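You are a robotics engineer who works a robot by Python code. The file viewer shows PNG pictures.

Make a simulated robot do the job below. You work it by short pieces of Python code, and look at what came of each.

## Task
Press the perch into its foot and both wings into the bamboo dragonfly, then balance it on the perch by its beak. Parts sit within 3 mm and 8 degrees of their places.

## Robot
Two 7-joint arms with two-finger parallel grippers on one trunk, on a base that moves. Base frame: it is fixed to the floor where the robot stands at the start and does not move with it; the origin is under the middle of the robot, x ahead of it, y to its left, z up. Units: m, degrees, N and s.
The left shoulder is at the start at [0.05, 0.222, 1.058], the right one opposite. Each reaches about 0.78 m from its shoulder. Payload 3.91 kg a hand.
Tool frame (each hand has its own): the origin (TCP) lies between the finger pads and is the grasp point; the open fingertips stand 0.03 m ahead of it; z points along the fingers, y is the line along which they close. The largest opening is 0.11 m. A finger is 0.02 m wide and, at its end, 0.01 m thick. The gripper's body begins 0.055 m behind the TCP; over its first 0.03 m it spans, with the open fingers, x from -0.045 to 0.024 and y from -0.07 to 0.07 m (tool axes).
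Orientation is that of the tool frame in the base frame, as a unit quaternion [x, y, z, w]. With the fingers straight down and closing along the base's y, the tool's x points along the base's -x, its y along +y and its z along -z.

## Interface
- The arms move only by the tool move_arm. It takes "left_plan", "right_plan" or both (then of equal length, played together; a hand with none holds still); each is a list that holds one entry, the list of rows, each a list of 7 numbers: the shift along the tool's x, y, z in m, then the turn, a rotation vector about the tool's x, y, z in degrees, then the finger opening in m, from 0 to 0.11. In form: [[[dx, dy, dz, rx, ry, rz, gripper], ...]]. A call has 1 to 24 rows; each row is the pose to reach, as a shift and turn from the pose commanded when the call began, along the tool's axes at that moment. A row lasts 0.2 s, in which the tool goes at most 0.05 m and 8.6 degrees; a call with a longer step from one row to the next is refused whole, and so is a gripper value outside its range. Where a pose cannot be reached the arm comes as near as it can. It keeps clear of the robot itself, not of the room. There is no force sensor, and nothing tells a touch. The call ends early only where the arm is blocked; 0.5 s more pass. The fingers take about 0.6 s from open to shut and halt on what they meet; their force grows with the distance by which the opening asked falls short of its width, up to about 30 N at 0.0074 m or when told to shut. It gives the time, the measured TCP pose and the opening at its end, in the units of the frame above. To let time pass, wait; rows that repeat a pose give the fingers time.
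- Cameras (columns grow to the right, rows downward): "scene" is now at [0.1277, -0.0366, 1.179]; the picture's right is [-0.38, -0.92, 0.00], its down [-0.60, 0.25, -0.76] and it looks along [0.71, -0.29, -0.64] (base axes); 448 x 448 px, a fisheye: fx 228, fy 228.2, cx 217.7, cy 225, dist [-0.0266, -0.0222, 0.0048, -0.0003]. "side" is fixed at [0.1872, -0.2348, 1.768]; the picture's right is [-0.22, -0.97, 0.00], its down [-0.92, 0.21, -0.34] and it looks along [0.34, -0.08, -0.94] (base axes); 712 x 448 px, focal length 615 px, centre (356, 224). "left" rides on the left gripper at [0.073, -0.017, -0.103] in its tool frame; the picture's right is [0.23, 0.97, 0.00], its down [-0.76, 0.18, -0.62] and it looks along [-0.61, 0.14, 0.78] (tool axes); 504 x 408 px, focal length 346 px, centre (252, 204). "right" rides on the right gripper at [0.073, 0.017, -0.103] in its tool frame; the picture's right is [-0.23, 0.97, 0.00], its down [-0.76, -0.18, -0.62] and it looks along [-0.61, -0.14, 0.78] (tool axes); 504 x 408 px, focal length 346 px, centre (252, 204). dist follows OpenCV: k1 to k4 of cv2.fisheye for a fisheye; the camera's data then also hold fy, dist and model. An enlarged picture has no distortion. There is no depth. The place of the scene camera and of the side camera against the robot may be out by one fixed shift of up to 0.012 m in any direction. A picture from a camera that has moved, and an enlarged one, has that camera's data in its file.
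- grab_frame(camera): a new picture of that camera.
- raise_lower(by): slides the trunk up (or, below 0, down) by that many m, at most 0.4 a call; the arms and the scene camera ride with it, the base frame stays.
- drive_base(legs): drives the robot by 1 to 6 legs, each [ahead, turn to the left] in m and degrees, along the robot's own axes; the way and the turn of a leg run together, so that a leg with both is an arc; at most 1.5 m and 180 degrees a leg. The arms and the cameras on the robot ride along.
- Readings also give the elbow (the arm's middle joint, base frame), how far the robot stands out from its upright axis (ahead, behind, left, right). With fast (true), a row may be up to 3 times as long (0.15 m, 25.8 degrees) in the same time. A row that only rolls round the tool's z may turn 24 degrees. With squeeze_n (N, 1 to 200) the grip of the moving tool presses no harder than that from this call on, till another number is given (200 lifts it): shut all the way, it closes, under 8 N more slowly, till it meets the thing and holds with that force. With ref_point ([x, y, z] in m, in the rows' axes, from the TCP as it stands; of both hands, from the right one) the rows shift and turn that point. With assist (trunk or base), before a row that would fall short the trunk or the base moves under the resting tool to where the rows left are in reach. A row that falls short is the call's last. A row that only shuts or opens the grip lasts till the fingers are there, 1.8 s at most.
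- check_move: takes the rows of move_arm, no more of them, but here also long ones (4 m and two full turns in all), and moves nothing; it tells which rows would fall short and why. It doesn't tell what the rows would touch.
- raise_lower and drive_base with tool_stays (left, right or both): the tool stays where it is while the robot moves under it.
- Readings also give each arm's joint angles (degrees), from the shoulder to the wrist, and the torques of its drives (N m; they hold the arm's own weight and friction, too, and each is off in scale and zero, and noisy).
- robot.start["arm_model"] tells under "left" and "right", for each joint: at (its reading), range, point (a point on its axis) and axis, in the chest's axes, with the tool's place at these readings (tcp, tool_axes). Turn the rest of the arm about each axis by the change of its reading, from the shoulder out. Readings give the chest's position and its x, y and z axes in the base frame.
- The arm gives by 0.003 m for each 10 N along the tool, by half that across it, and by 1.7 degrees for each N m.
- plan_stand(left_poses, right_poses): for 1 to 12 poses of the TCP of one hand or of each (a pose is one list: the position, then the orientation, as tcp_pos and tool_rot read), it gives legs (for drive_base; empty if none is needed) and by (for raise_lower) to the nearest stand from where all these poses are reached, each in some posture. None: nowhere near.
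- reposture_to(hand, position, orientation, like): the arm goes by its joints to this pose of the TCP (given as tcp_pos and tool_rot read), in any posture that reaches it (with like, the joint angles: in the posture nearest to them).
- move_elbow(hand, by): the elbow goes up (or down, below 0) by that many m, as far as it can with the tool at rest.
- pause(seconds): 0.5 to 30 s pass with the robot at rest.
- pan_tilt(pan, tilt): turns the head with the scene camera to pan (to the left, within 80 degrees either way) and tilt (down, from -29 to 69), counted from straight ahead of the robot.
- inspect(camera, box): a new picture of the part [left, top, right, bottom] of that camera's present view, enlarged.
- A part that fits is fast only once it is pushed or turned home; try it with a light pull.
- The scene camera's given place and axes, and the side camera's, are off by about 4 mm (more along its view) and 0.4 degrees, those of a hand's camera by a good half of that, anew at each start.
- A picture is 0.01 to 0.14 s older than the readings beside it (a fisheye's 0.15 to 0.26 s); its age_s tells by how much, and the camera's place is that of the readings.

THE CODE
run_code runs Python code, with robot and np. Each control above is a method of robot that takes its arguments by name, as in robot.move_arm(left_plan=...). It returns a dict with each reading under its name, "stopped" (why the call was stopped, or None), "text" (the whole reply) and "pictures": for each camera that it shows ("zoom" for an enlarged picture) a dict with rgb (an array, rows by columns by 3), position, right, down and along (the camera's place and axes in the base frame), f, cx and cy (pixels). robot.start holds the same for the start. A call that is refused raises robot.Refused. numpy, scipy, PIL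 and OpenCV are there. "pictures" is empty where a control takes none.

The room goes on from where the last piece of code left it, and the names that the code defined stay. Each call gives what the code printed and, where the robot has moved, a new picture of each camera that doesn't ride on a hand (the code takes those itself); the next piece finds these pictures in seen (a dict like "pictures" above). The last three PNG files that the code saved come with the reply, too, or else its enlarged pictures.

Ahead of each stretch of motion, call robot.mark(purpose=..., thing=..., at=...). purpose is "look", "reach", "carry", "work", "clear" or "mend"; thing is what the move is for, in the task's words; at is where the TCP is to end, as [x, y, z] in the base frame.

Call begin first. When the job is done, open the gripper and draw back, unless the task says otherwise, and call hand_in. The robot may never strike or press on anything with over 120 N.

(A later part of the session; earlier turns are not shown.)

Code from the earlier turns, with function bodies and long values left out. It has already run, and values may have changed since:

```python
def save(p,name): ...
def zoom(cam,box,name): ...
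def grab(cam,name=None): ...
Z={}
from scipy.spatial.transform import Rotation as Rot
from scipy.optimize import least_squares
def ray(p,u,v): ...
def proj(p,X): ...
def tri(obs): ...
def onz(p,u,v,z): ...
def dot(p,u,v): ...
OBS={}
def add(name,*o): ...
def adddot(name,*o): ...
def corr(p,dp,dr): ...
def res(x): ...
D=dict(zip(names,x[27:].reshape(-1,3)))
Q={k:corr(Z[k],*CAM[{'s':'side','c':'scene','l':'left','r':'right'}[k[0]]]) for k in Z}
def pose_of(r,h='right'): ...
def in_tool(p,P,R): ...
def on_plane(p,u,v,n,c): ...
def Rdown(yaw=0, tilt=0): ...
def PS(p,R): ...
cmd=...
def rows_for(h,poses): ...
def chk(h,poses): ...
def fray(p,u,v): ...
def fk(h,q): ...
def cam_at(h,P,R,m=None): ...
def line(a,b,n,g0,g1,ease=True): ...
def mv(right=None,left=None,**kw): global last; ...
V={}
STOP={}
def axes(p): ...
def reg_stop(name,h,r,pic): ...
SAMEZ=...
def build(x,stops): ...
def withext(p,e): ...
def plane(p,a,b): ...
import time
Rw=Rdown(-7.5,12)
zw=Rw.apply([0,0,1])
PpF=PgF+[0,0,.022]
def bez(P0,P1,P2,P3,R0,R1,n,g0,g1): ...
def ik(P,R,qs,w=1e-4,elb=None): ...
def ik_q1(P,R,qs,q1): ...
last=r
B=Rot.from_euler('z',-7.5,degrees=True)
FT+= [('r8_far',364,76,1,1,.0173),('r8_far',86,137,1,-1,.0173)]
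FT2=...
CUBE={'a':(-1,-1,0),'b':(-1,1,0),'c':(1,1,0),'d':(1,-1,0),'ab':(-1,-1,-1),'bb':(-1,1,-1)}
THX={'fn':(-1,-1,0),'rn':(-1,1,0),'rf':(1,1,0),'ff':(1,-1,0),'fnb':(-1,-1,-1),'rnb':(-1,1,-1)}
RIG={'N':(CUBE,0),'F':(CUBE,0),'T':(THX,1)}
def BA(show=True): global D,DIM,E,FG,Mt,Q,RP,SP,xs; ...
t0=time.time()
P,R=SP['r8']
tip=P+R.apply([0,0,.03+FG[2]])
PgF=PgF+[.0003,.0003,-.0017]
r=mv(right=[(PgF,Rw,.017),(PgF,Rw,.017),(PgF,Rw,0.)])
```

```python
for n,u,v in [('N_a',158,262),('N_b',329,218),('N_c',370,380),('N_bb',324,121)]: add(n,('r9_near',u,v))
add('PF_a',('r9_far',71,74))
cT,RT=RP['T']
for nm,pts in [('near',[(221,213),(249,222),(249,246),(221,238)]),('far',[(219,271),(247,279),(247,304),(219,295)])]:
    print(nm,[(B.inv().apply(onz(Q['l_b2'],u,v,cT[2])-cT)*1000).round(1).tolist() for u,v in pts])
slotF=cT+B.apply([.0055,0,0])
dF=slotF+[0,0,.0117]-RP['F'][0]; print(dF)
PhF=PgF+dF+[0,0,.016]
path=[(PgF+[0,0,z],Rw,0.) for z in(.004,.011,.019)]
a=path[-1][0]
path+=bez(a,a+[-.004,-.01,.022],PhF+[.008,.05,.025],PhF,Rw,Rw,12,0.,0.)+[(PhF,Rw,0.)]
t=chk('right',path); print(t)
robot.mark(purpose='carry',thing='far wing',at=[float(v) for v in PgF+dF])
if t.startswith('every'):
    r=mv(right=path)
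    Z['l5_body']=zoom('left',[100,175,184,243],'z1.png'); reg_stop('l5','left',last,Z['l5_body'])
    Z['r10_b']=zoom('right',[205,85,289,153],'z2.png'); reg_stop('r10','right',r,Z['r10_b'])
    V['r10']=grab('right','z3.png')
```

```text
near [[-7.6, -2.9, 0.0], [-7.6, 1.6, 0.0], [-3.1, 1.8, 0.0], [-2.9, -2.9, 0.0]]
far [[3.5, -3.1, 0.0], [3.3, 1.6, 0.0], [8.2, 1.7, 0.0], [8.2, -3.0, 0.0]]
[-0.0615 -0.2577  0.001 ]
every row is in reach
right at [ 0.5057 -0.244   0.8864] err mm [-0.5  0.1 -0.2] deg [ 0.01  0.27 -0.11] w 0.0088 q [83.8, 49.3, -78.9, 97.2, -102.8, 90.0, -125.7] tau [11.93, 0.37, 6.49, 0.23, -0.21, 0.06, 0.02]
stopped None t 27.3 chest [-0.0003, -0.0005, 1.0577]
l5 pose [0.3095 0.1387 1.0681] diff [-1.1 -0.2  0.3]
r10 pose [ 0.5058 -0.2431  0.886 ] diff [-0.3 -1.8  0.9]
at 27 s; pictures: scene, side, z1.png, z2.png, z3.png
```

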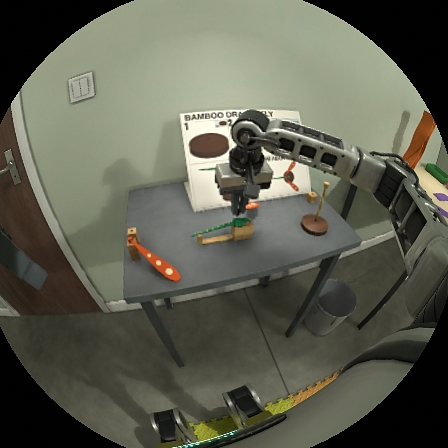

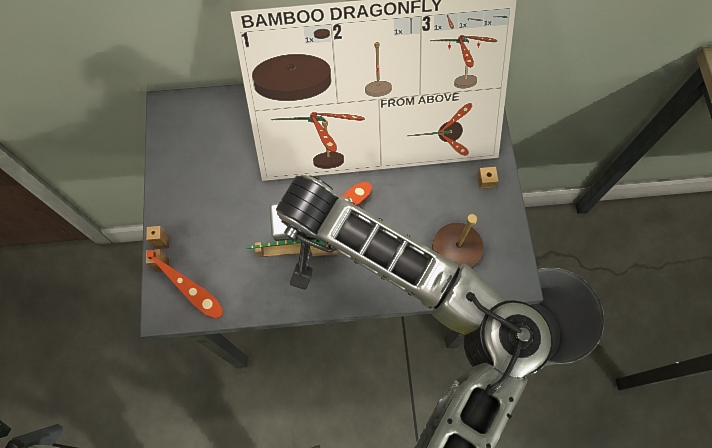

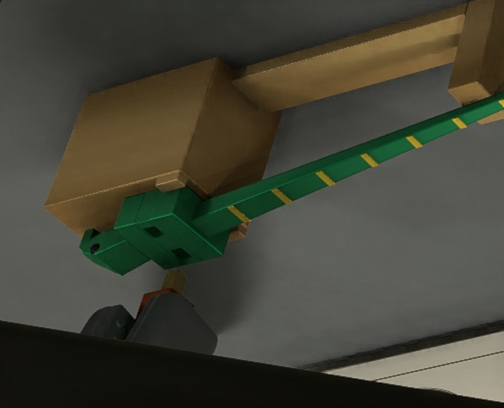

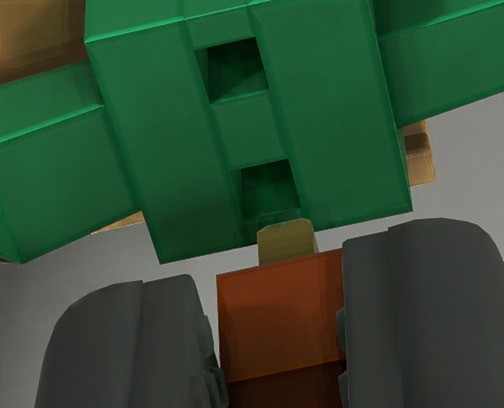

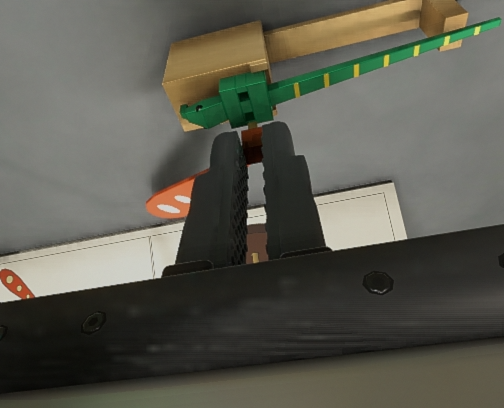

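```python
Z['r10_t']=zoom('right',[203,66,287,134],'z1.png')
Z['r10_p']=zoom('right',[230,106,272,140],'z2.png')
Z['l5_p']=zoom('left',[108,200,150,234],'z3.png')
```

```text
at 27 s; pictures: z1.png, z2.png, z3.png
```

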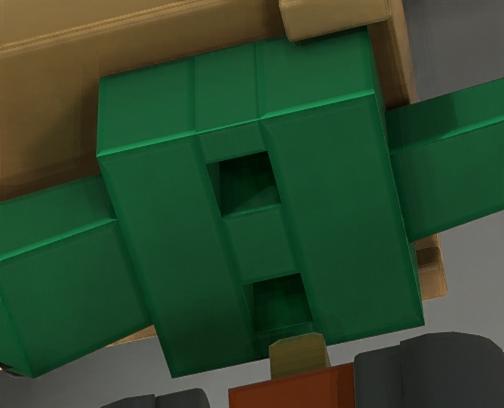

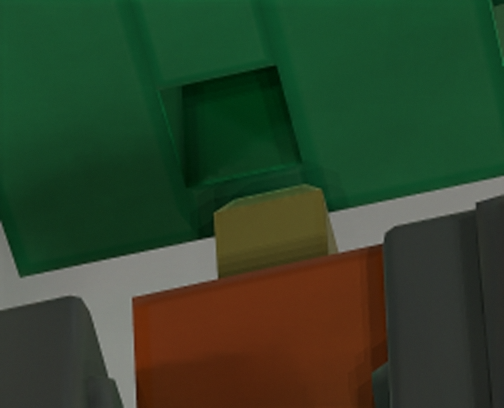

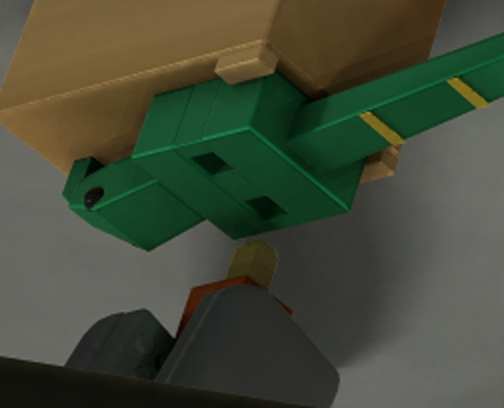

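```python
for n,u,v in [('T_fn',97,154),('T_rn',375,90),('T_rf',425,325),('T_ff',172,378),('T_fnb',100,77),('T_rnb',368,27),('SN_a',206,165),('SN_b',267,151),('SN_c',281,203),('SN_d',221,217)]: add(n,('r10_t',u,v))
for n,u,v in [('SF_a',160,91),('SF_b',277,65),('SF_c',303,162),('SF_d',187,187),('G_ab',133,298),('G_pa',215,213)]: add(n,('r10_p',u,v))
for n,u,v in [('T_fn',132,156),('T_rn',249,127),('T_rf',351,209),('T_ff',233,240),('SN_a',190,157),('SN_b',213,151),('SN_c',233,169),('SN_d',209,175),('SF_a',244,201),('SF_b',267,195),('SF_c',288,213),('SF_d',264,220),('G_ab',192,289),('G_pa',235,247)]: add(n,('l5_p',u,v))
for w,pts in [('SN',[(221,213),(249,222),(249,246),(221,238)]),('SF',[(219,271),(247,279),(247,304),(219,295)])]:
    for k,(u,v) in zip('abcd',pts): add(w+'_'+k,('l_b2',u,v)); SAMEZ.append((w+'_'+k,'T_ff'))
BA(False)
cT,RT=RP['T']
for n in D:
    if n[:2] in('SN','SF','G_'): print(n,(RT.inv().apply(D[n]-cT)*1000).round(2))
sF=np.mean([D['SF_'+k] for k in 'abcd'],0); sN=np.mean([D['SN_'+k] for k in 'abcd'],0)
P9,R9=SP['r9']; P,R=SP['r10']
cubeT=(R9.inv().apply(RP['F'][0]-P9),R9.inv()*RP['F'][1]); print('cube in tool',cubeT[0]*1000)
cw=P+R.apply(cubeT[0]); Rc=R*cubeT[1]
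print('pred cube top rel slot',B.inv().apply(cw-sF)*1000,'pred ab',RT.inv().apply(cw+Rc.apply(np.array([-1,-1,-1])*DIM[0])-cT)*1000)
print('ab px',proj(Q['r10_p'],cw+Rc.apply(np.array([-1,-1,-1])*DIM[0])),proj(Q['l5_p'],cw+Rc.apply(np.array([-1,-1,-1])*DIM[0])),proj(Q['l5_p'],cw+Rc.apply(np.array([1,1,-1])*DIM[0])))
print('ab r9',proj(Q['r9_far'],D['F_ab']),proj(Q['r9_far'],D['F_a']))
```

```text
cost 165.3392788900013 738
cams mm [[-1.2, -1.2, 0.6], [-0.4, 2.3, 0.6], [0.9, 0.8, -1.6], [-1.1, -1.5, 2.9]] deg [[-0.07, 0.08, 0.12], [0.18, -0.53, -0.03], [0.04, 0.15, -0.04], [0.05, -0.01, -0.14]] shift [-4.5618  3.1585  3.2503] finger [-0.154   0.9563 -0.1924]
r [ 0.2803 -0.2898  1.03  ] [ 0.4 -0.2  0.2] [ 0.02 -0.05 -0.06]
l [ 0.3992 -0.0555  1.0858] [ 0.1  0.3 -0.2] [-0.03  0.05 -0.05]
r1 [ 0.5253 -0.5384  0.9488] [-0.4 -0.1 -0.1] [ 0.02  0.01 -0.01]
l1 [0.3093 0.1385 1.0685] [-0.4  0.3  0.1] [ 0.01 -0.01  0.01]
r2 [ 0.5546 -0.5524  0.8803] [ 0.1 -0.1  0.1] [-0.01  0.    0.  ]
r3 [ 0.445  -0.4677  0.9079] [-0.2  0.2 -0.2] [0.01 0.01 0.  ]
r7 [0.5679 0.0124 0.8901] [ 0.9 -0.3  0.2] [-0.01  0.02  0.02]
l2 [0.3096 0.1385 1.0681] [-0.  -0.1  0.1] [-0.02  0.01  0.03]
l3 [0.3095 0.1385 1.0682] [ 0.  -0.1  0.1] [-0.01  0.01  0.03]
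r8 [0.5674 0.0131 0.8717] [ 0.2 -0.  -0.1] [0.01 0.02 0.01]
l4 [0.3095 0.1386 1.0681] [-0. -0. -0.] [ 0. -0. -0.]
r9 [0.5673 0.0131 0.8697] [-0.7  0.3 -0.4] [ 0.   -0.03  0.  ]
l5 [0.3096 0.1387 1.068 ] [ 0.  -0.1 -0. ] [ 0.02 -0.01 -0.01]
r10 [ 0.5059 -0.2433  0.8862] [ 0.  -0.2  0.3] [-0.05  0.01  0.06]
N_a [0.529  0.0136 0.8441] [('l_root2', [6.3, -2.4])]
N_c [0.5398 0.0218 0.8441] [('l_root2', [-3.6, 0.6]), ('c_root', [-0.7, 3.2])]
F_a [0.5685 0.0084 0.8438] [('l_root2', [4.7, -0.1])]
F_b [0.5697 0.0178 0.8438] [('l2_roots', [-0.2, 3.2])]
PF_b [0.565  0.0246 0.8316] [('l_root2', [0.5, 3.0])]
T_rnb [ 0.498  -0.2326  0.8229] [('r10_t', [-0.8, -7.3])]
r_f1 [-1.9 -0.3]; r_f1 [-0.1  0. ]; r_f2 [-0.3  0.3]; r_f2 [ 1.2 -2.5]; r1_cap [-2.7  0.3]; r1_cap [-1.5  0.8]; r1_cap [ 1.  -0.8]; r7_far [-0.1  1.8]; r8_far [-1.8  2. ]; r8_far [ 1.5 -0.8]; l3_roots [ 1.5 -1. ]; l3_roots [-0.1 -2.1]; l3_roots [1.8 1.4]; l2_roots [ 0.6 -0.4]; l2_roots [ 0.1 -2.3]; l2_roots [1.9 0.6]; 
dims [[ 4.7952  4.7795 11.7261]
 [10.5046 10.4255 10.1265]]
N [0.5344 0.0177 0.8441] [-0.22 -0.64 -0.17]
F [0.5738 0.0125 0.8439] [ 0.28 -0.38  0.22]
T [ 0.5069 -0.2444  0.833 ] [ 0.29 -0.41 -0.19]
SN_a [-7.48 -2.94 -0.16]
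SN_b [-7.74  1.73  0.13]
SN_c [-3.36  1.77  0.28]
SN_d [-3.1  -2.92  0.06]
SF_a [ 3.44 -2.87 -0.16]
SF_b [3.15 1.86 0.15]
SF_c [7.78 1.89 0.21]
SF_d [ 7.96 -2.86  0.04]
G_ab [ 0.59 -3.53 16.1 ]
G_pa [ 3.33 -0.9   8.36]
cube in tool [-1.1977  0.2483 26.6315]
pred cube top rel slot [-0.139   1.7434 27.3078] pred ab [ 0.8747 -3.4478 15.6404]
ab px [137.0356 296.102 ] [193.9124 285.6179] [295.0215 309.5027]
ab r9 [176.6521 123.9904] [179.9554 230.8959]
at 27 s; pictures: none, as the robot has not moved
```

```python
P1=PhF+B.apply([.00015,-.00172,-.0062])
r=mv(right=[(PhF+B.apply([.0001,-.0014,-.003]),Rw,0.),(P1,Rw,0.),(P1,Rw,0.)])
Z['r11_t']=zoom('right',[203,76,287,144],'z1.png'); reg_stop('r11','right',r,Z['r11_t'])
Z['r11_p']=zoom('right',[230,106,272,140],'z2.png')
Z['l6_p']=zoom('left',[108,200,150,234],'z3.png')
```

```text
right at [ 0.5056 -0.2467  0.8799] err mm [-0.5 -0.9 -0.5] deg [ 0.01  0.27 -0.11] w 0.0088 q [83.2, 49.5, -79.1, 97.0, -103.3, 89.3, -126.0] tau [12.48, -0.26, 6.92, 0.04, -0.14, 0.11, -0.06]
stopped None t 28.2 chest [-0.0003, -0.0006, 1.0577]
r11 pose [ 0.5066 -0.2462  0.8795] diff [-2.1 -1.   0.9]
at 28 s; pictures: scene, side, z1.png, z2.png, z3.png
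```

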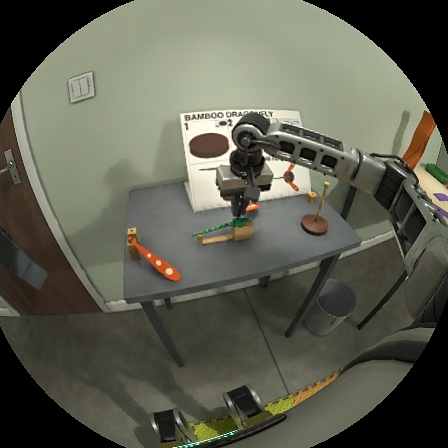

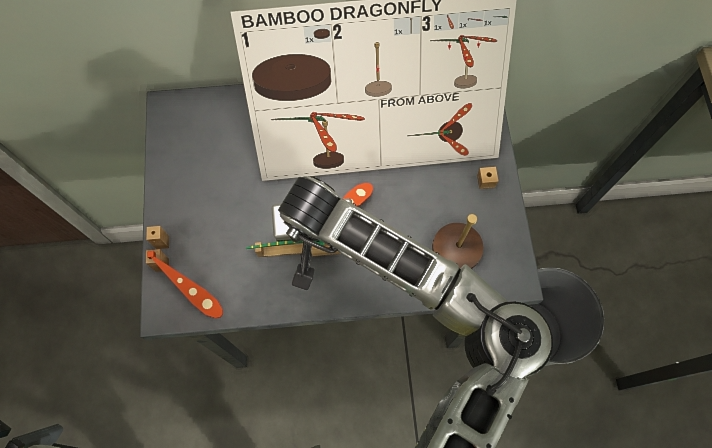

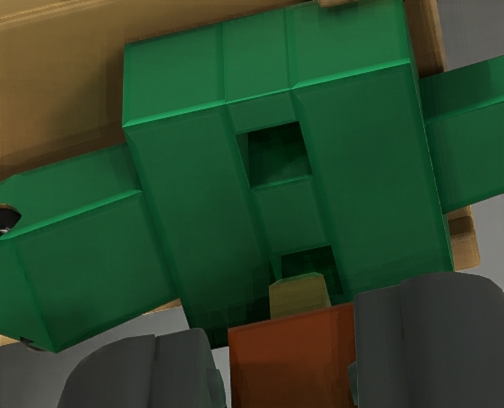

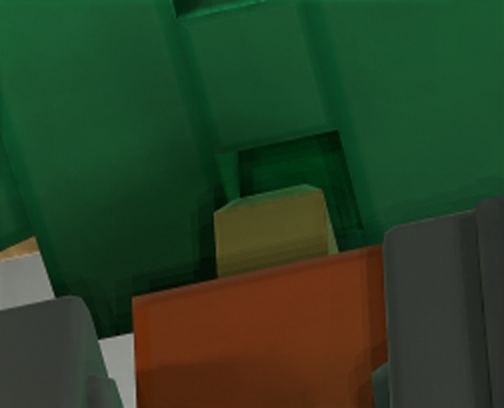

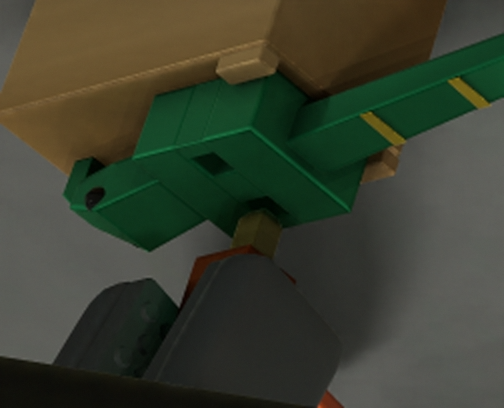

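```python
def pnp_T(pic,obs,guess):
    # pose of thorax frame in the right tool frame from known points
    cT,RT=RP['T']; cam=withext(pic,Mt['right'])
    L=np.array([RT.inv().apply(D[n]-cT) for n,_,_ in obs]); uv=np.array([o[1:] for o in obs],float)
    P,R=guess; p0=R.inv().apply(cT-P); R0=R.inv()*RT
    def f(x): return np.r_[(proj(cam,p0+x[:3]+(Rot.from_rotvec(x[3:])*R0).apply(L))-uv).ravel(),x[:3]/.0007,x[3:]/np.radians(.2)]
    s=least_squares(f,np.zeros(6),x_scale=1e-3); print('pnp res',np.abs(s.fun[:-6]).max().round(1),s.x[:3]*1000)
    return p0+s.x[:3],Rot.from_rotvec(s.x[3:])*R0
P,R=SP['r10']; paT=R.inv().apply(D['G_pa']-P); abT=R.inv().apply(D['G_ab']-P)
pT,RTt=pnp_T(Z['r11_t'],[('T_fn',122,127),('T_rn',411,60),('T_fnb',124,44),('T_ff',210,349),('SN_a',235,134),('SN_b',299,120),('SN_c',313,174),('SN_d',251,188),('SF_a',270,257),('SF_b',331.5,245)],(SP['r10'][0]+P1-PhF,SP['r10'][1]))
print('pa',RTt.inv().apply(paT-pT)*1000,'ab',RTt.inv().apply(abT-pT)*1000)
cT,RT=RP['T']; Ql=withext(Z['l6_p'],E['l5'])
print('left check',proj(Ql,cT+RT.apply(RTt.inv().apply(paT-pT))),proj(Ql,cT+RT.apply(RTt.inv().apply(abT-pT))))
```

```text
pnp res 8.7 [0.607  0.6496 0.3101]
pa [ 3.9245 -3.3401  2.6284] ab [ 1.1003 -5.9142 10.3606]
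left check [236.4097 219.3209] [192.2591 257.8554]
at 28 s; pictures: none, as the robot has not moved
```

```python
OBS['T_rnb']=[]; OBS.pop('T_rnb')
obs=[('T_fn',122,127),('T_rn',411,60),('T_fnb',124,44),('T_ff',210,349),('SN_a',235,134),('SN_b',299,120),('SN_c',313,174),('SN_d',251,188),('SF_a',270,257),('SF_b',331.5,245)]
cam=withext(Z['r11_t'],Mt['right'])
for n,u,v in obs: print(n,(proj(cam,pT+RTt.apply(RT.inv().apply(D[n]-cT)))-[u,v]).round(1))
print(Z['r11_t']['f'],Z['r11_t']['cx'],Z['r11_t']['cy'],Z['r11_p']['f'],Z['r11_p']['cx'],Z['r11_p']['cy'])
obs=[o for o in obs if o[0]!='T_ff']
pT,RTt=pnp_T(Z['r11_t'],obs,(SP['r10'][0]+P1-PhF,SP['r10'][1]))
print('pa',RTt.inv().apply(paT-pT)*1000,'ab',RTt.inv().apply(abT-pT)*1000)
print('left check',proj(Ql,cT+RT.apply(RTt.inv().apply(paT-pT))),proj(Ql,cT+RT.apply(RTt.inv().apply(abT-pT))))
```

```text
T_fn [ 2.  -2.1]
T_rn [-0.9 -2. ]
T_fnb [2.1 2.5]
T_ff [-8.7  1.8]
SN_a [1.1 1.9]
SN_b [-0.5  0.8]
SN_c [-0.3 -1.2]
SN_d [ 0.3 -0.1]
SF_a [2.9 0.3]
SF_b [ 1.5 -1.5]
2077.1 294.0 768.0 4154.3 264.0 1176.0
pnp res 3.3 [ 0.8354  0.595  -0.3161]
pa [ 4.3171 -3.2524  2.04  ] ab [ 1.5407 -5.8826  9.7706]
left check [239.9836 217.2583] [195.8386 255.9834]
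at 28 s; pictures: none, as the robot has not moved
```

```python
P2=P1+B.apply([-.0008,.0006,-.0012])
r=mv(right=[(P2+[0,0,.0005],Rw,0.),(P2,Rw,0.),(P2,Rw,0.)])
Z['r12_t']=zoom('right',[203,76,287,144],'z1.png')
Z['r12_p']=zoom('right',[230,106,272,140],'z2.png')
Z['l7_p']=zoom('left',[108,200,150,234],'z3.png')
```

```text
right at [ 0.5051 -0.2445  0.8788] err mm [-0.3  0.6 -0.4] deg [ 0.01  0.27 -0.11] w 0.0088 q [83.1, 49.6, -79.2, 97.2, -103.4, 89.2, -125.8] tau [11.97, 0.94, 6.93, 0.31, -0.11, 0.03, -0.05]
stopped None t 28.9 chest [-0.0003, -0.0006, 1.0577]
at 29 s; pictures: scene, side, z1.png, z2.png, z3.png
```

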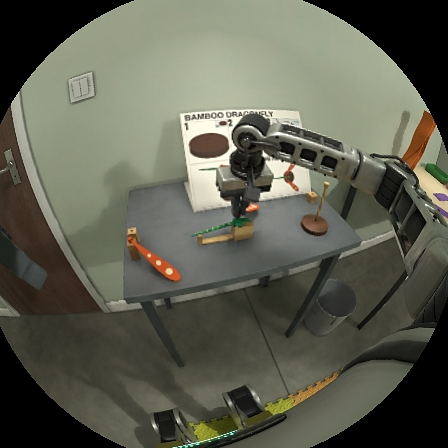

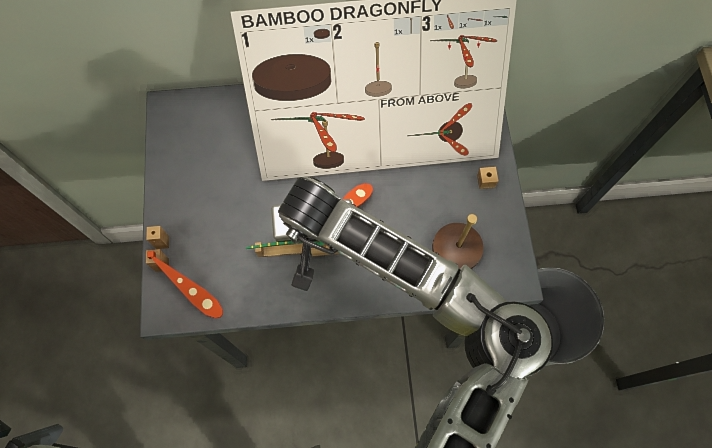

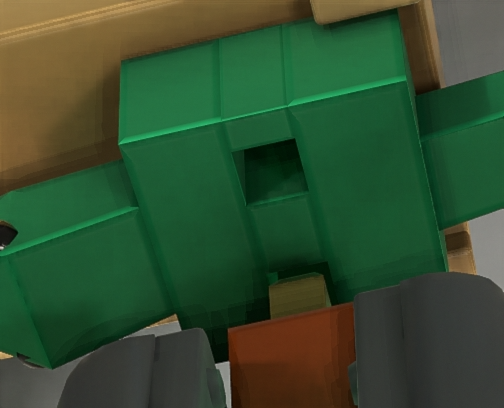

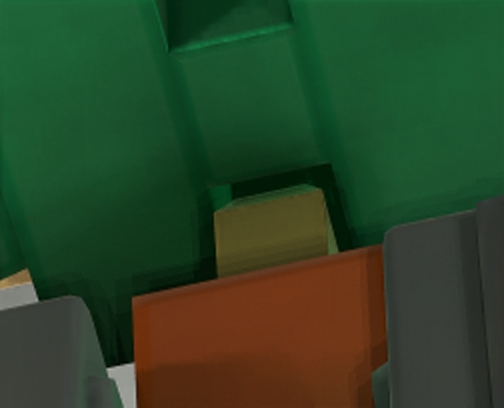

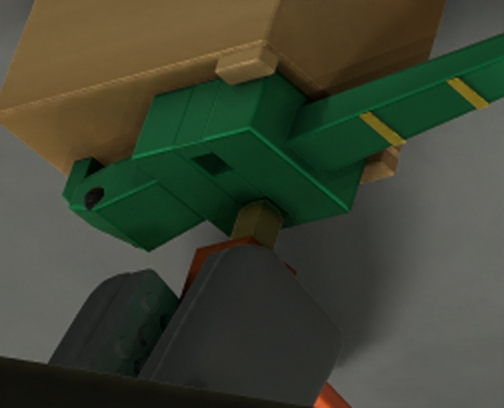

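```python
robot.mark(purpose='work',thing='far wing',at=[float(v) for v in P2-[0,0,.0086]])
r=mv(right=[(P2-[0,0,z],Rw,0.) for z in(.0015,.0035,.006,.0085,.011,.0128,.0128)])
Z['r13_t']=zoom('right',[203,96,287,164],'z1.png')
Z['r13_p']=zoom('right',[150,70,350,232],'z2.png')
Z['l8_p']=zoom('left',[108,195,150,229],'z3.png')
```

```text
right at [ 0.5058 -0.2453  0.8715] err mm [ 0.4 -0.2  5.1] deg [ 0.22  0.02 -0.09] w 0.0088 q [82.0, 49.7, -79.5, 97.3, -104.2, 87.9, -125.7] tau [8.62, 0.28, 4.31, 0.3, -0.11, -0.11, 0.05]
stopped None t 30.4 chest [-0.0012, -0.0002, 1.0587]
at 30 s; pictures: scene, side, z1.png, z2.png, z3.png
```

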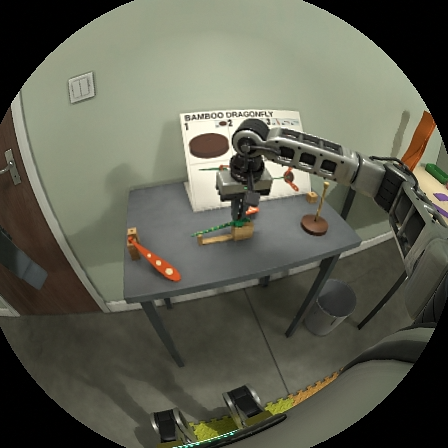

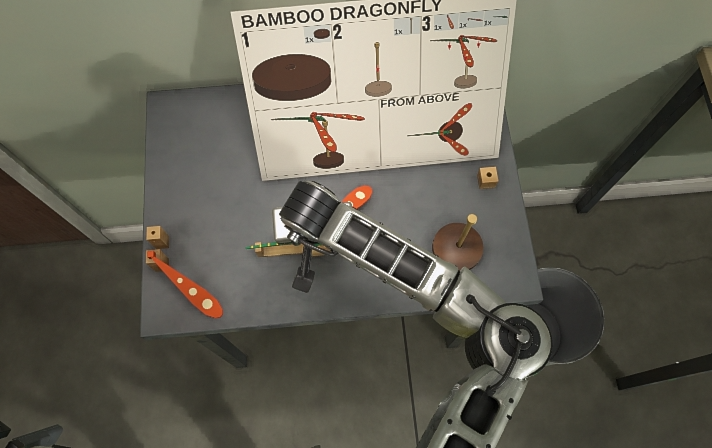

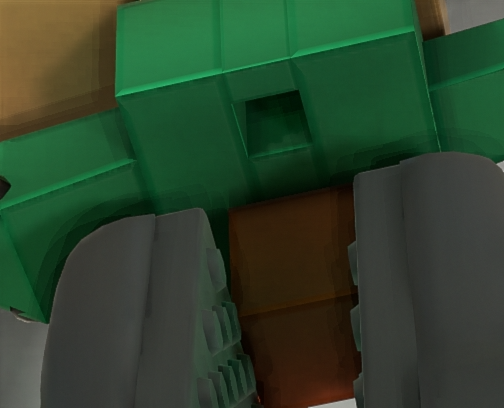

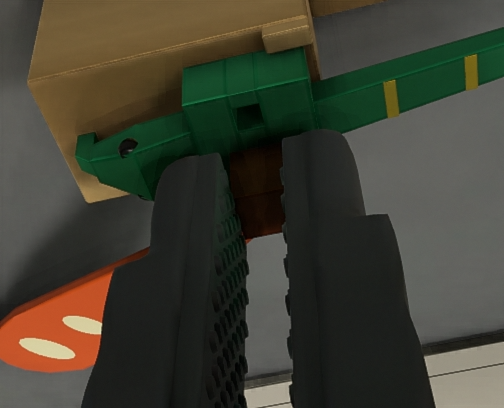

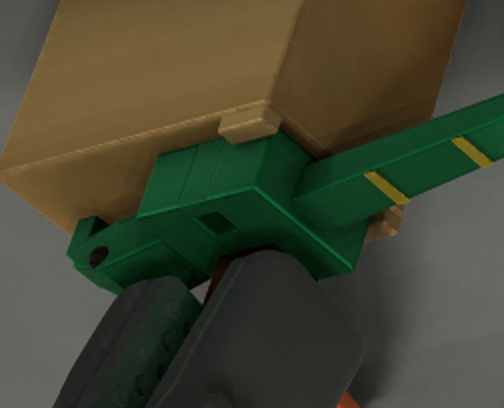

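```python
pT,RTt=pnp_T(Z['r13_t'],[('T_fn',115,96),('T_rn',416,28),('T_fnb',118,6),('SN_a',232,104),('SN_b',299,89),('SN_c',312,144),('SN_d',248,159)],(pose_of(last)[0],SP['r10'][1]))
print('pa',RTt.inv().apply(paT-pT)*1000,'ab',RTt.inv().apply(abT-pT)*1000)
cam=withext(Z['r13_t'],Mt['right'])
for z in(0,.5,1,1.5): print(z,proj(cam,pT+RTt.apply(np.array([.75,-5.25,z])/1000)))
```

```text
pnp res 2.7 [ 0.052  -0.2827 -1.5303]
pa [ 3.8064 -2.723  -7.8471] ab [ 1.0432 -5.3467 -0.1096]
0 [228.9526 206.7319]
0.5 [229.0774 211.1021]
1 [229.2029 215.4911]
1.5 [229.3289 219.8992]
at 30 s; pictures: none, as the robot has not moved
```

```python
r=mv(right=[(P2-[0,0,z],Rw,0.) for z in(.0155,.0155,.011,.007,.004,.004)])
Z['r14_t']=zoom('right',[203,96,287,164],'z1.png')
Z['r14_p']=zoom('right',[150,70,350,232],'z2.png')
Z['l9_p']=zoom('left',[108,195,150,229],'z3.png')
```

```text
right at [ 0.5044 -0.244   0.8738] err mm [-1.   1.1 -1.4] deg [ 0.    0.14 -0.11] w 0.0088 q [82.6, 49.4, -79.3, 97.2, -103.8, 88.8, -125.6] tau [12.55, 0.03, 6.96, -0.13, -0.16, 0.1, 0.0]
stopped None t 31.7 chest [0.0003, 0.0011, 1.0565]
at 32 s; pictures: scene, side, z1.png, z2.png, z3.png
```

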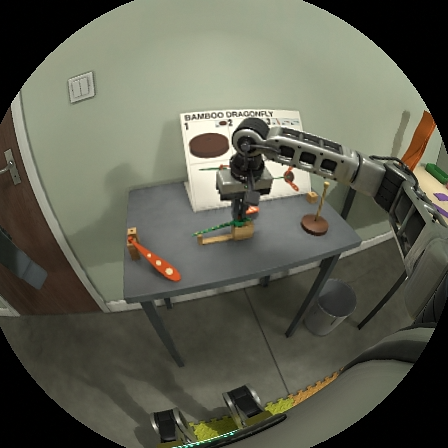

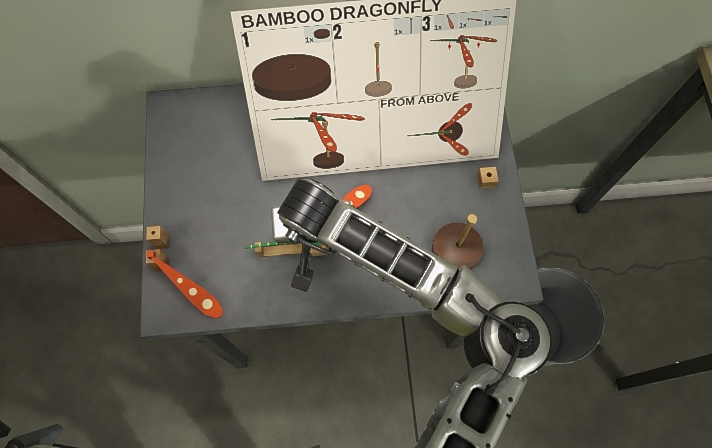

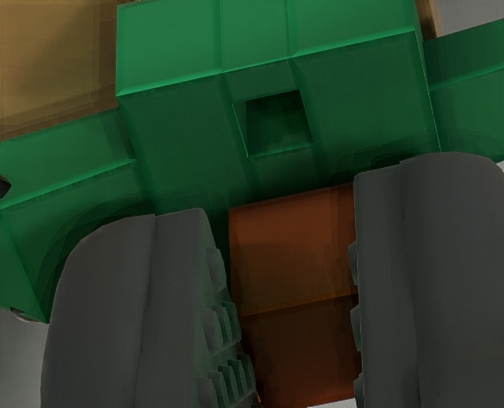

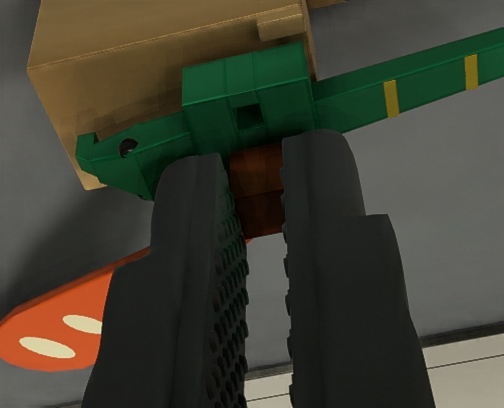

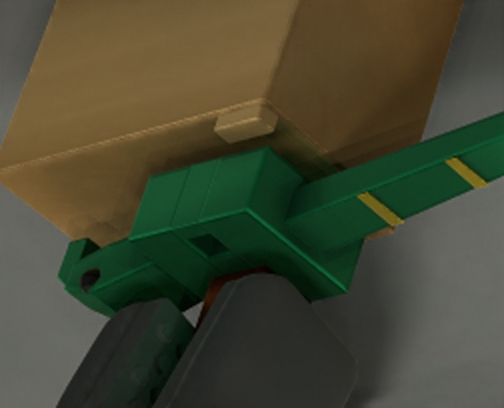

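```python
Pd=P2-[0,0,.0087]
robot.mark(purpose='carry',thing='dragonfly body with far wing',at=[float(v) for v in Pd])
r=mv(right=[(P2-[0,0,.0065],Rw,0.),(Pd,Rw,0.),(Pd,Rw,0.)])
Z['r15_p']=zoom('right',[150,70,350,232],'z1.png')
Z['l10_p']=zoom('left',[108,195,150,229],'tmp.png')
# go on only if the hand came down to its seat
ok=abs(r['right_tcp_pos'][2]-.8707)<.0016
print(ok)
if ok:
    Pu=Pd+[0,0,.022]
    robot.mark(purpose='clear',thing='far wing',at=[float(v) for v in Pu])
    r=mv(right=[(Pd,Rw,.02),(Pd+[0,0,.005],Rw,.02),(Pd+[0,0,.015],Rw,.02),(Pu,Rw,.02)])
    Z['r16_t']=zoom('right',[190,60,310,157],'z2.png'); reg_stop('r16','right',r,Z['r16_t'])
    Z['l11_p']=zoom('left',[108,195,150,229],'z3.png')
```

```text
right at [ 0.5048 -0.2453  0.8708] err mm [-0.6 -0.2  0.3] deg [ 0.12  0.14 -0.1 ] w 0.0088 q [82.1, 49.6, -79.4, 97.3, -104.1, 88.1, -125.7] tau [11.31, 0.37, 6.57, 0.28, -0.01, -0.04, -0.06]
stopped None t 32.4 chest [0.0002, 0.001, 1.0567]
True
right at [ 0.5052 -0.2457  0.8925] err mm [-0.2 -0.6  0. ] deg [ 0.12  0.26 -0.1 ] w 0.0198 q [84.2, 49.6, -78.2, 97.4, -102.4, 90.8, -125.9] tau [12.34, -0.31, 6.65, -0.09, -0.06, 0.05, -0.06]
stopped None t 33.9 chest [0.0003, 0.001, 1.0566]
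r16 pose [ 0.5053 -0.2454  0.8922] diff [-0.2 -0.7  0.5]
at 34 s; pictures: scene, side, tmp.png, z2.png, z3.png
```

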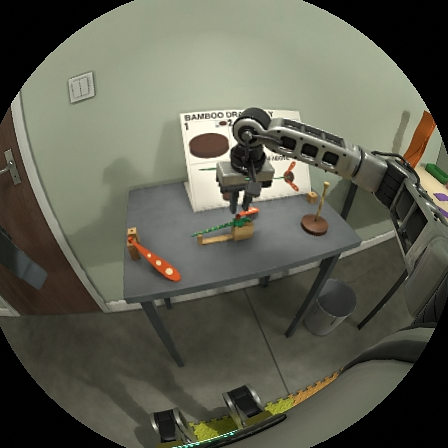

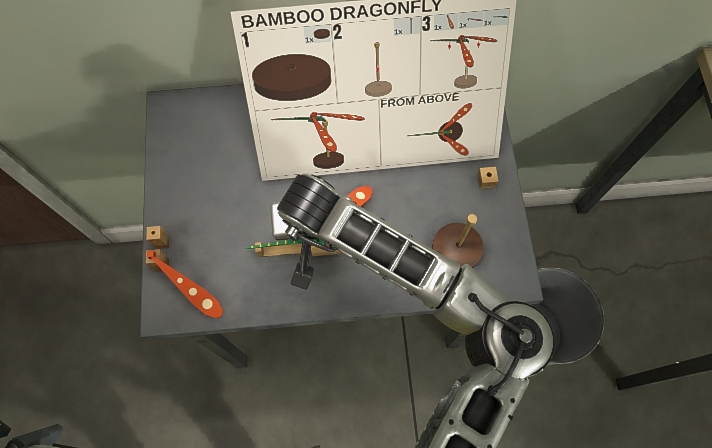

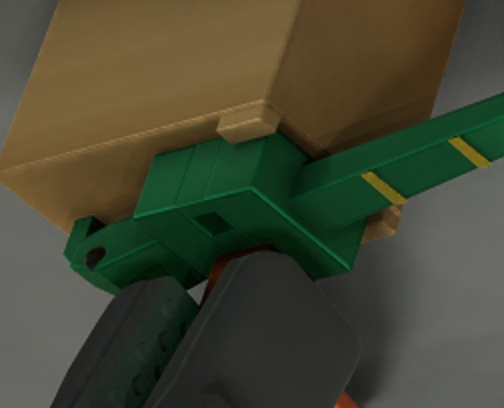

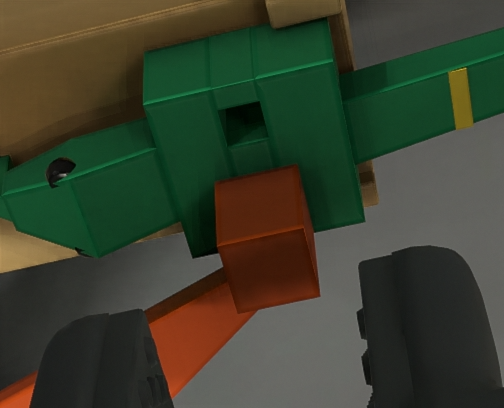

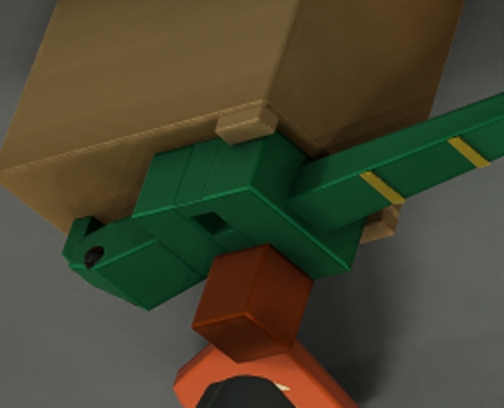

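```python
cN=RP['N'][0]
tipN=cN+B.apply([-.0062,0,-.0042]); PgN=tipN-.0298*zw+[.0004,.0005,-.0001]
PpN=PgN+[0,0,.0015]
a=cmd['right'][0]; b=PpN+[0,0,.014]
path=bez(a,a+[.002,.05,.018],b+[0,-.03,.035],b,Rw,Rw,11,.02,.018)
path=path[:-1]+[(PpN+[0,0,z],Rw,.018) for z in(.013,.006,.002,0,0)]
t=chk('right',path); print(t,[p[0].round(3).tolist() for p in path])
robot.mark(purpose='reach',thing='near wing',at=[float(v) for v in PgN])
if t.startswith('every'):
    r=mv(right=path)
    Z['l12_roots']=zoom('left',[240,150,324,218],'z1.png'); reg_stop('l12','left',last,Z['l12_roots'])
    Z['r17_near']=zoom('right',[212,110,296,178],'z2.png'); reg_stop('r17','right',r,Z['r17_near'])
    Z['s_body2']=zoom('side',[280,170,399,245],'z3.png')
```

```text
every row is in reach [[0.506, -0.235, 0.896], [0.507, -0.216, 0.9], [0.509, -0.191, 0.903], [0.511, -0.161, 0.906], [0.513, -0.128, 0.908], [0.516, -0.094, 0.908], [0.518, -0.061, 0.907], [0.52, -0.031, 0.904], [0.521, -0.006, 0.898], [0.522, 0.011, 0.891], [0.523, 0.02, 0.883], [0.523, 0.02, 0.876], [0.523, 0.02, 0.872], [0.523, 0.02, 0.87], [0.523, 0.02, 0.87]]
right at [0.5214 0.0196 0.87  ] err mm [-1.1 -0.2 -0.4] deg [-0.12  0.04 -0.13] w 0.0185 q [85.6, 5.0, -83.7, 71.1, -107.6, 90.8, -107.2] tau [13.84, -0.2, 6.17, 0.61, -0.2, 0.03, -0.03]
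stopped None t 37.2 chest [0.0003, 0.001, 1.0566]
l12 pose [0.3096 0.1378 1.0688] diff [-0.4  3.   0.9]
r17 pose [0.5216 0.0199 0.8697] diff [-0.3 -0.6  0.5]
at 37 s; pictures: scene, side, z1.png, z2.png, z3.png
```

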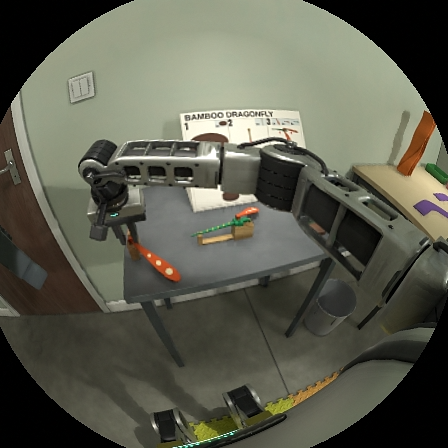

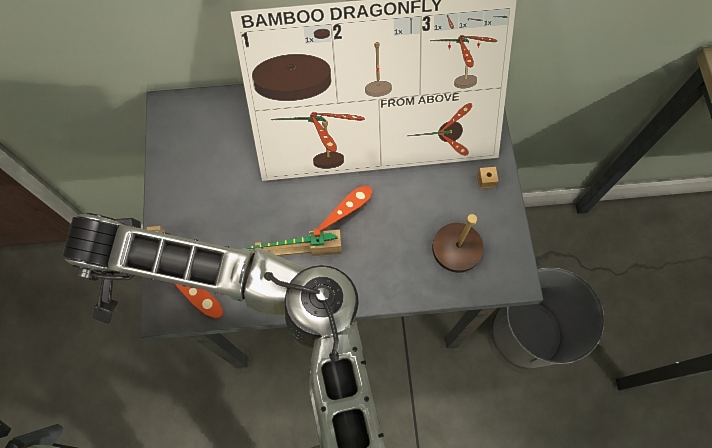

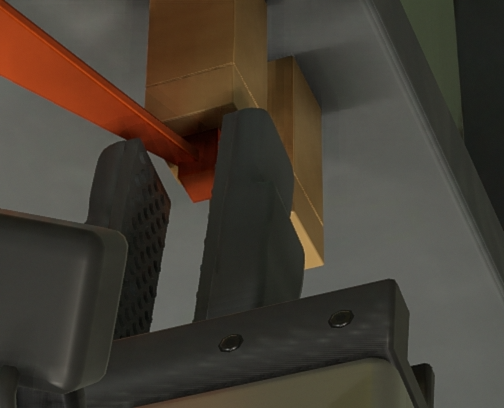

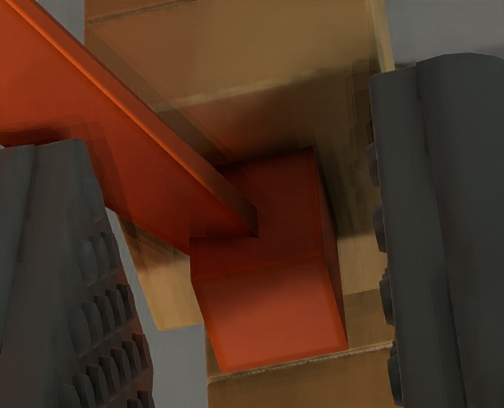

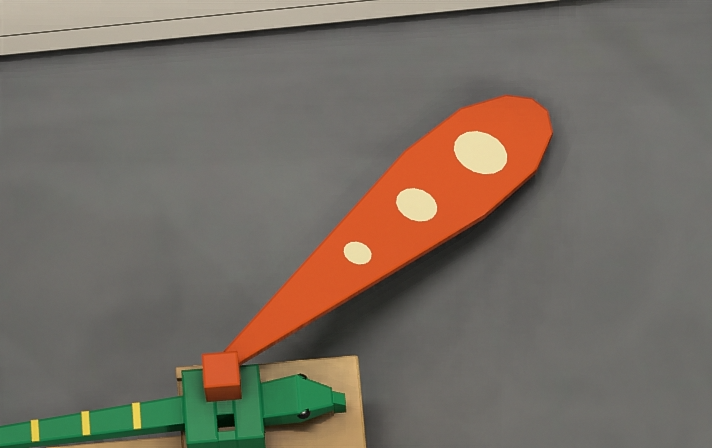

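```python
for n,u,v in [('N_a',191,280),('N_b',325,252),('N_c',347,349),('N_d',219,375),('N_bb',313,146),('PN_d',158,332)]: add(n,('r17_near',u,v))
for n,u,v in [('N_a',177,177),('N_d',193,203),('PF_c',324,265)]: add(n,('l12_roots',u,v))
FT+= [('r17_near',370,76,1,1,.0182),('r17_near',82,138,1,-1,.0182)]
FT2+=[('l12_roots',223,114,1,1,.0182,'r17'),('l12_roots',141,137,1,-1,.0182,'r17'),('l12_roots',171,201,-1,-1,.0182,'r17')]
STOP['l12']=('left',STOP['l3'][1],STOP['l3'][2])
BA(False)
P,R=SP['r17']; cN=RP['N'][0]
for sx in(1,0,-1): print('tip rel cube mm',sx,B.inv().apply(P+R.apply([sx*.01,0,.03+FG[2]])-cN)*1000)
P,R=SP['r9']; print('far wing had',B.inv().apply(P+R.apply([0,0,.03+FG[2]])-RP['F'][0])*1000)
```

```text
cost 158.83354778847254 785
cams mm [[-1.2, -1.2, 0.6], [-0.5, 2.3, 0.6], [1.1, 0.6, -1.6], [-1.1, -1.5, 2.9]] deg [[-0.07, 0.08, 0.15], [0.17, -0.52, -0.0], [0.05, 0.15, -0.07], [0.05, 0.0, -0.15]] shift [-4.7285  3.0634  3.29  ] finger [-0.1879  0.9499 -0.1727]
r [ 0.2802 -0.2898  1.03  ] [ 0.3 -0.2  0.2] [-0.   -0.05 -0.05]
l [ 0.3992 -0.0554  1.0858] [ 0.1  0.4 -0.2] [-0.02  0.05 -0.04]
r1 [ 0.5253 -0.5384  0.9488] [-0.4 -0.1 -0.1] [ 0.02  0.02 -0.01]
l1 [0.3093 0.1385 1.0685] [-0.4  0.3  0.1] [ 0.01 -0.01  0.01]
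r2 [ 0.5546 -0.5524  0.8802] [ 0.1 -0.1  0.1] [-0.01  0.    0.  ]
r3 [ 0.4449 -0.4677  0.9079] [-0.2  0.2 -0.2] [0.01 0.01 0.  ]
r7 [0.5676 0.0125 0.89  ] [ 0.6 -0.2  0.1] [-0.    0.02  0.02]
l2 [0.3096 0.1386 1.0681] [-0.1 -0.1  0.1] [-0.02  0.01  0.02]
l3 [0.3095 0.1385 1.0682] [-0.  -0.1  0.1] [-0.01  0.01  0.03]
r8 [0.5671 0.0132 0.8717] [-0.1  0.1 -0.2] [0.01 0.02 0.01]
l4 [0.3095 0.1386 1.0681] [-0.  0. -0.] [-0.  0. -0.]
r9 [0.567  0.0132 0.8696] [-1.   0.4 -0.5] [ 0.   -0.03 -0.  ]
l5 [0.3096 0.1386 1.068 ] [ 0.  -0.1 -0. ] [ 0.01 -0.   -0.01]
r10 [ 0.5058 -0.2433  0.8861] [-0.  -0.2  0.2] [-0.04  0.    0.05]
r11 [ 0.5066 -0.2462  0.8795] [ 0.  0. -0.] [0. 0. 0.]
r16 [ 0.5053 -0.2454  0.8922] [ 0. -0. -0.] [0. 0. 0.]
l12 [0.3095 0.1386 1.0681] [ 0.  -0.   0.1] [-0.01 -0.    0.  ]
r17 [0.5227 0.0196 0.8701] [ 1.1 -0.3  0.4] [-0.01 -0.01  0.02]
N_a [0.5288 0.0137 0.8439] [('l_root2', [6.4, -2.4])]
N_c [0.5396 0.0219 0.844 ] [('l_root2', [-3.6, 0.6]), ('c_root', [-0.7, 3.3])]
F_a [0.5683 0.0084 0.8437] [('l_root2', [4.7, -0.1])]
F_b [0.5695 0.0179 0.8437] [('l_root2', [1.2, 3.0]), ('l2_roots', [-0.2, 3.2])]
PF_b [0.5648 0.0246 0.8314] [('l_root2', [0.5, 3.0])]
r_f1 [-1.7 -0.4]; r_f1 [-0.1 -0.5]; r_f2 [-0.2  0.4]; r_f2 [ 1.3 -3.1]; r1_cap [-2.4  0.2]; r1_cap [-1.4  0.3]; r1_cap [ 1.2 -0.8]; r7_far [0.1 1.8]; r8_far [-1.5  2. ]; r8_far [ 1.9 -0.9]; r17_near [-1.   0.6]; r17_near [-0.4 -0.6]; l3_roots [ 1.5 -0.8]; l3_roots [ 0. -2.]; l3_roots [1.7 1.3]; l2_roots [ 0.6 -0.3]; l2_roots [ 0.2 -2.2]; l2_roots [1.8 0.5]; l12_roots [0.7 0.3]; l12_roots [-1.7 -0.6]; l12_roots [0.7 1.7]; 
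dims [[ 4.7955  4.7885 11.76  ]
 [10.5099 10.3988 10.5427]]
N [0.5342 0.0178 0.8439] [-0.35 -0.65 -0.32]
F [0.5736 0.0126 0.8437] [ 0.28 -0.44  0.24]
T [ 0.5067 -0.2444  0.833 ] [-0.07 -0.28 -0.06]
tip rel cube mm 1 [-15.1937   0.2334  -5.1017]
tip rel cube mm 0 [-5.4105  0.2191 -3.0304]
tip rel cube mm -1 [ 4.3726  0.2048 -0.9592]
far wing had [-0.5874 -0.2191 -3.3388]
at 37 s; pictures: none, as the robot has not moved
```

```python
PgN=PpN+B.apply([-.0006,-.0001,-.0012])
r=mv(right=[(PgN,Rw,.018),(PgN,Rw,.018),(PgN,Rw,0.)])
Z['l13_roots']=zoom('left',[240,150,324,218],'z1.png')
Z['r18_near']=zoom('right',[212,110,296,178],'z2.png'); reg_stop('r18','right',r,Z['r18_near'])
```

```text
right at [0.5221 0.0204 0.8685] err mm [ 0.2  0.6 -0.7] deg [-0.12  0.04 -0.13] w 0.0089 q [85.5, 5.0, -83.8, 71.3, -107.6, 90.7, -107.0] tau [14.55, -0.45, 6.08, 0.18, -0.21, 0.05, -0.07]
stopped None t 38.1 chest [0.0003, 0.001, 1.0566]
r18 pose [0.522  0.0205 0.8688] diff [ 0.2 -0.3 -0.6]
at 38 s; pictures: scene, side, z1.png, z2.png
```

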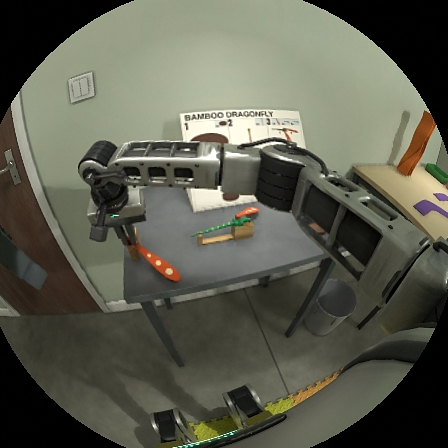

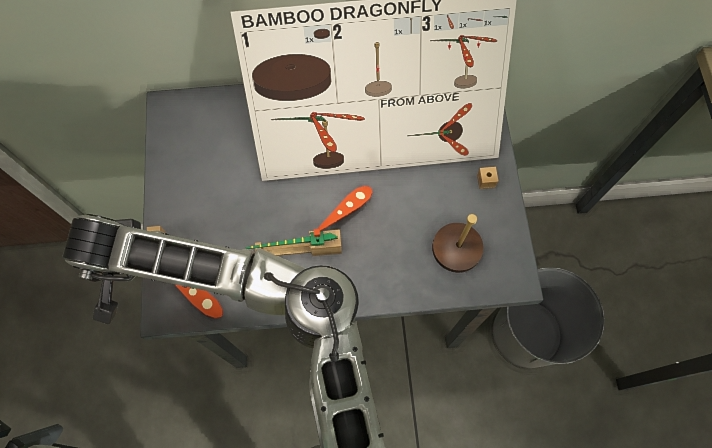

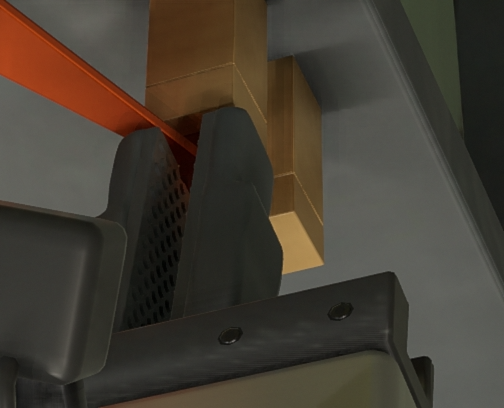

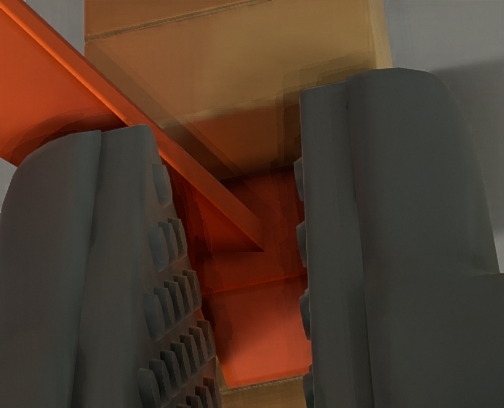

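```python
sN=np.mean([D['SN_'+k] for k in 'abcd'],0); sN[2]=RP['T'][0][2]
dN=sN+[0,0,.0118]-RP['N'][0]; print(dN)
PhN=PgN+dN+[0,0,.016]+B.apply([-.0002,-.0006,0])
path=[(PgN+[0,0,z],Rw,0.) for z in(.004,.011,.019)]
a=path[-1][0]
path+=bez(a,a+[-.002,-.01,.022],PhN+[.002,.05,.025],PhN,Rw,Rw,12,0.,0.)+[(PhN,Rw,0.)]
t=chk('right',path); print(t)
robot.mark(purpose='carry',thing='near wing',at=[float(v) for v in PgN+dN])
if t.startswith('every'):
    r=mv(right=path)
    Z['r19_t']=zoom('right',[203,76,287,144],'z1.png'); reg_stop('r19','right',r,Z['r19_t'])
    Z['r19_p']=zoom('right',[230,110,272,144],'z2.png')
    Z['l14_p']=zoom('left',[108,200,150,234],'z3.png')
```

```text
[-0.0329 -0.2621  0.0009]
every row is in reach
right at [ 0.4895 -0.2438  0.8866] err mm [ 0.8 -1.   0.5] deg [-0.12  0.04 -0.13] w 0.0089 q [83.9, 51.7, -79.3, 101.9, -102.6, 90.2, -123.2] tau [12.19, 0.03, 6.65, 0.24, -0.11, 0.11, 0.0]
stopped None t 41.6 chest [0.0003, 0.001, 1.0566]
r19 pose [ 0.4888 -0.2433  0.8865] diff [ 1.4 -0.9  0.1]
at 42 s; pictures: scene, side, z1.png, z2.png, z3.png
```

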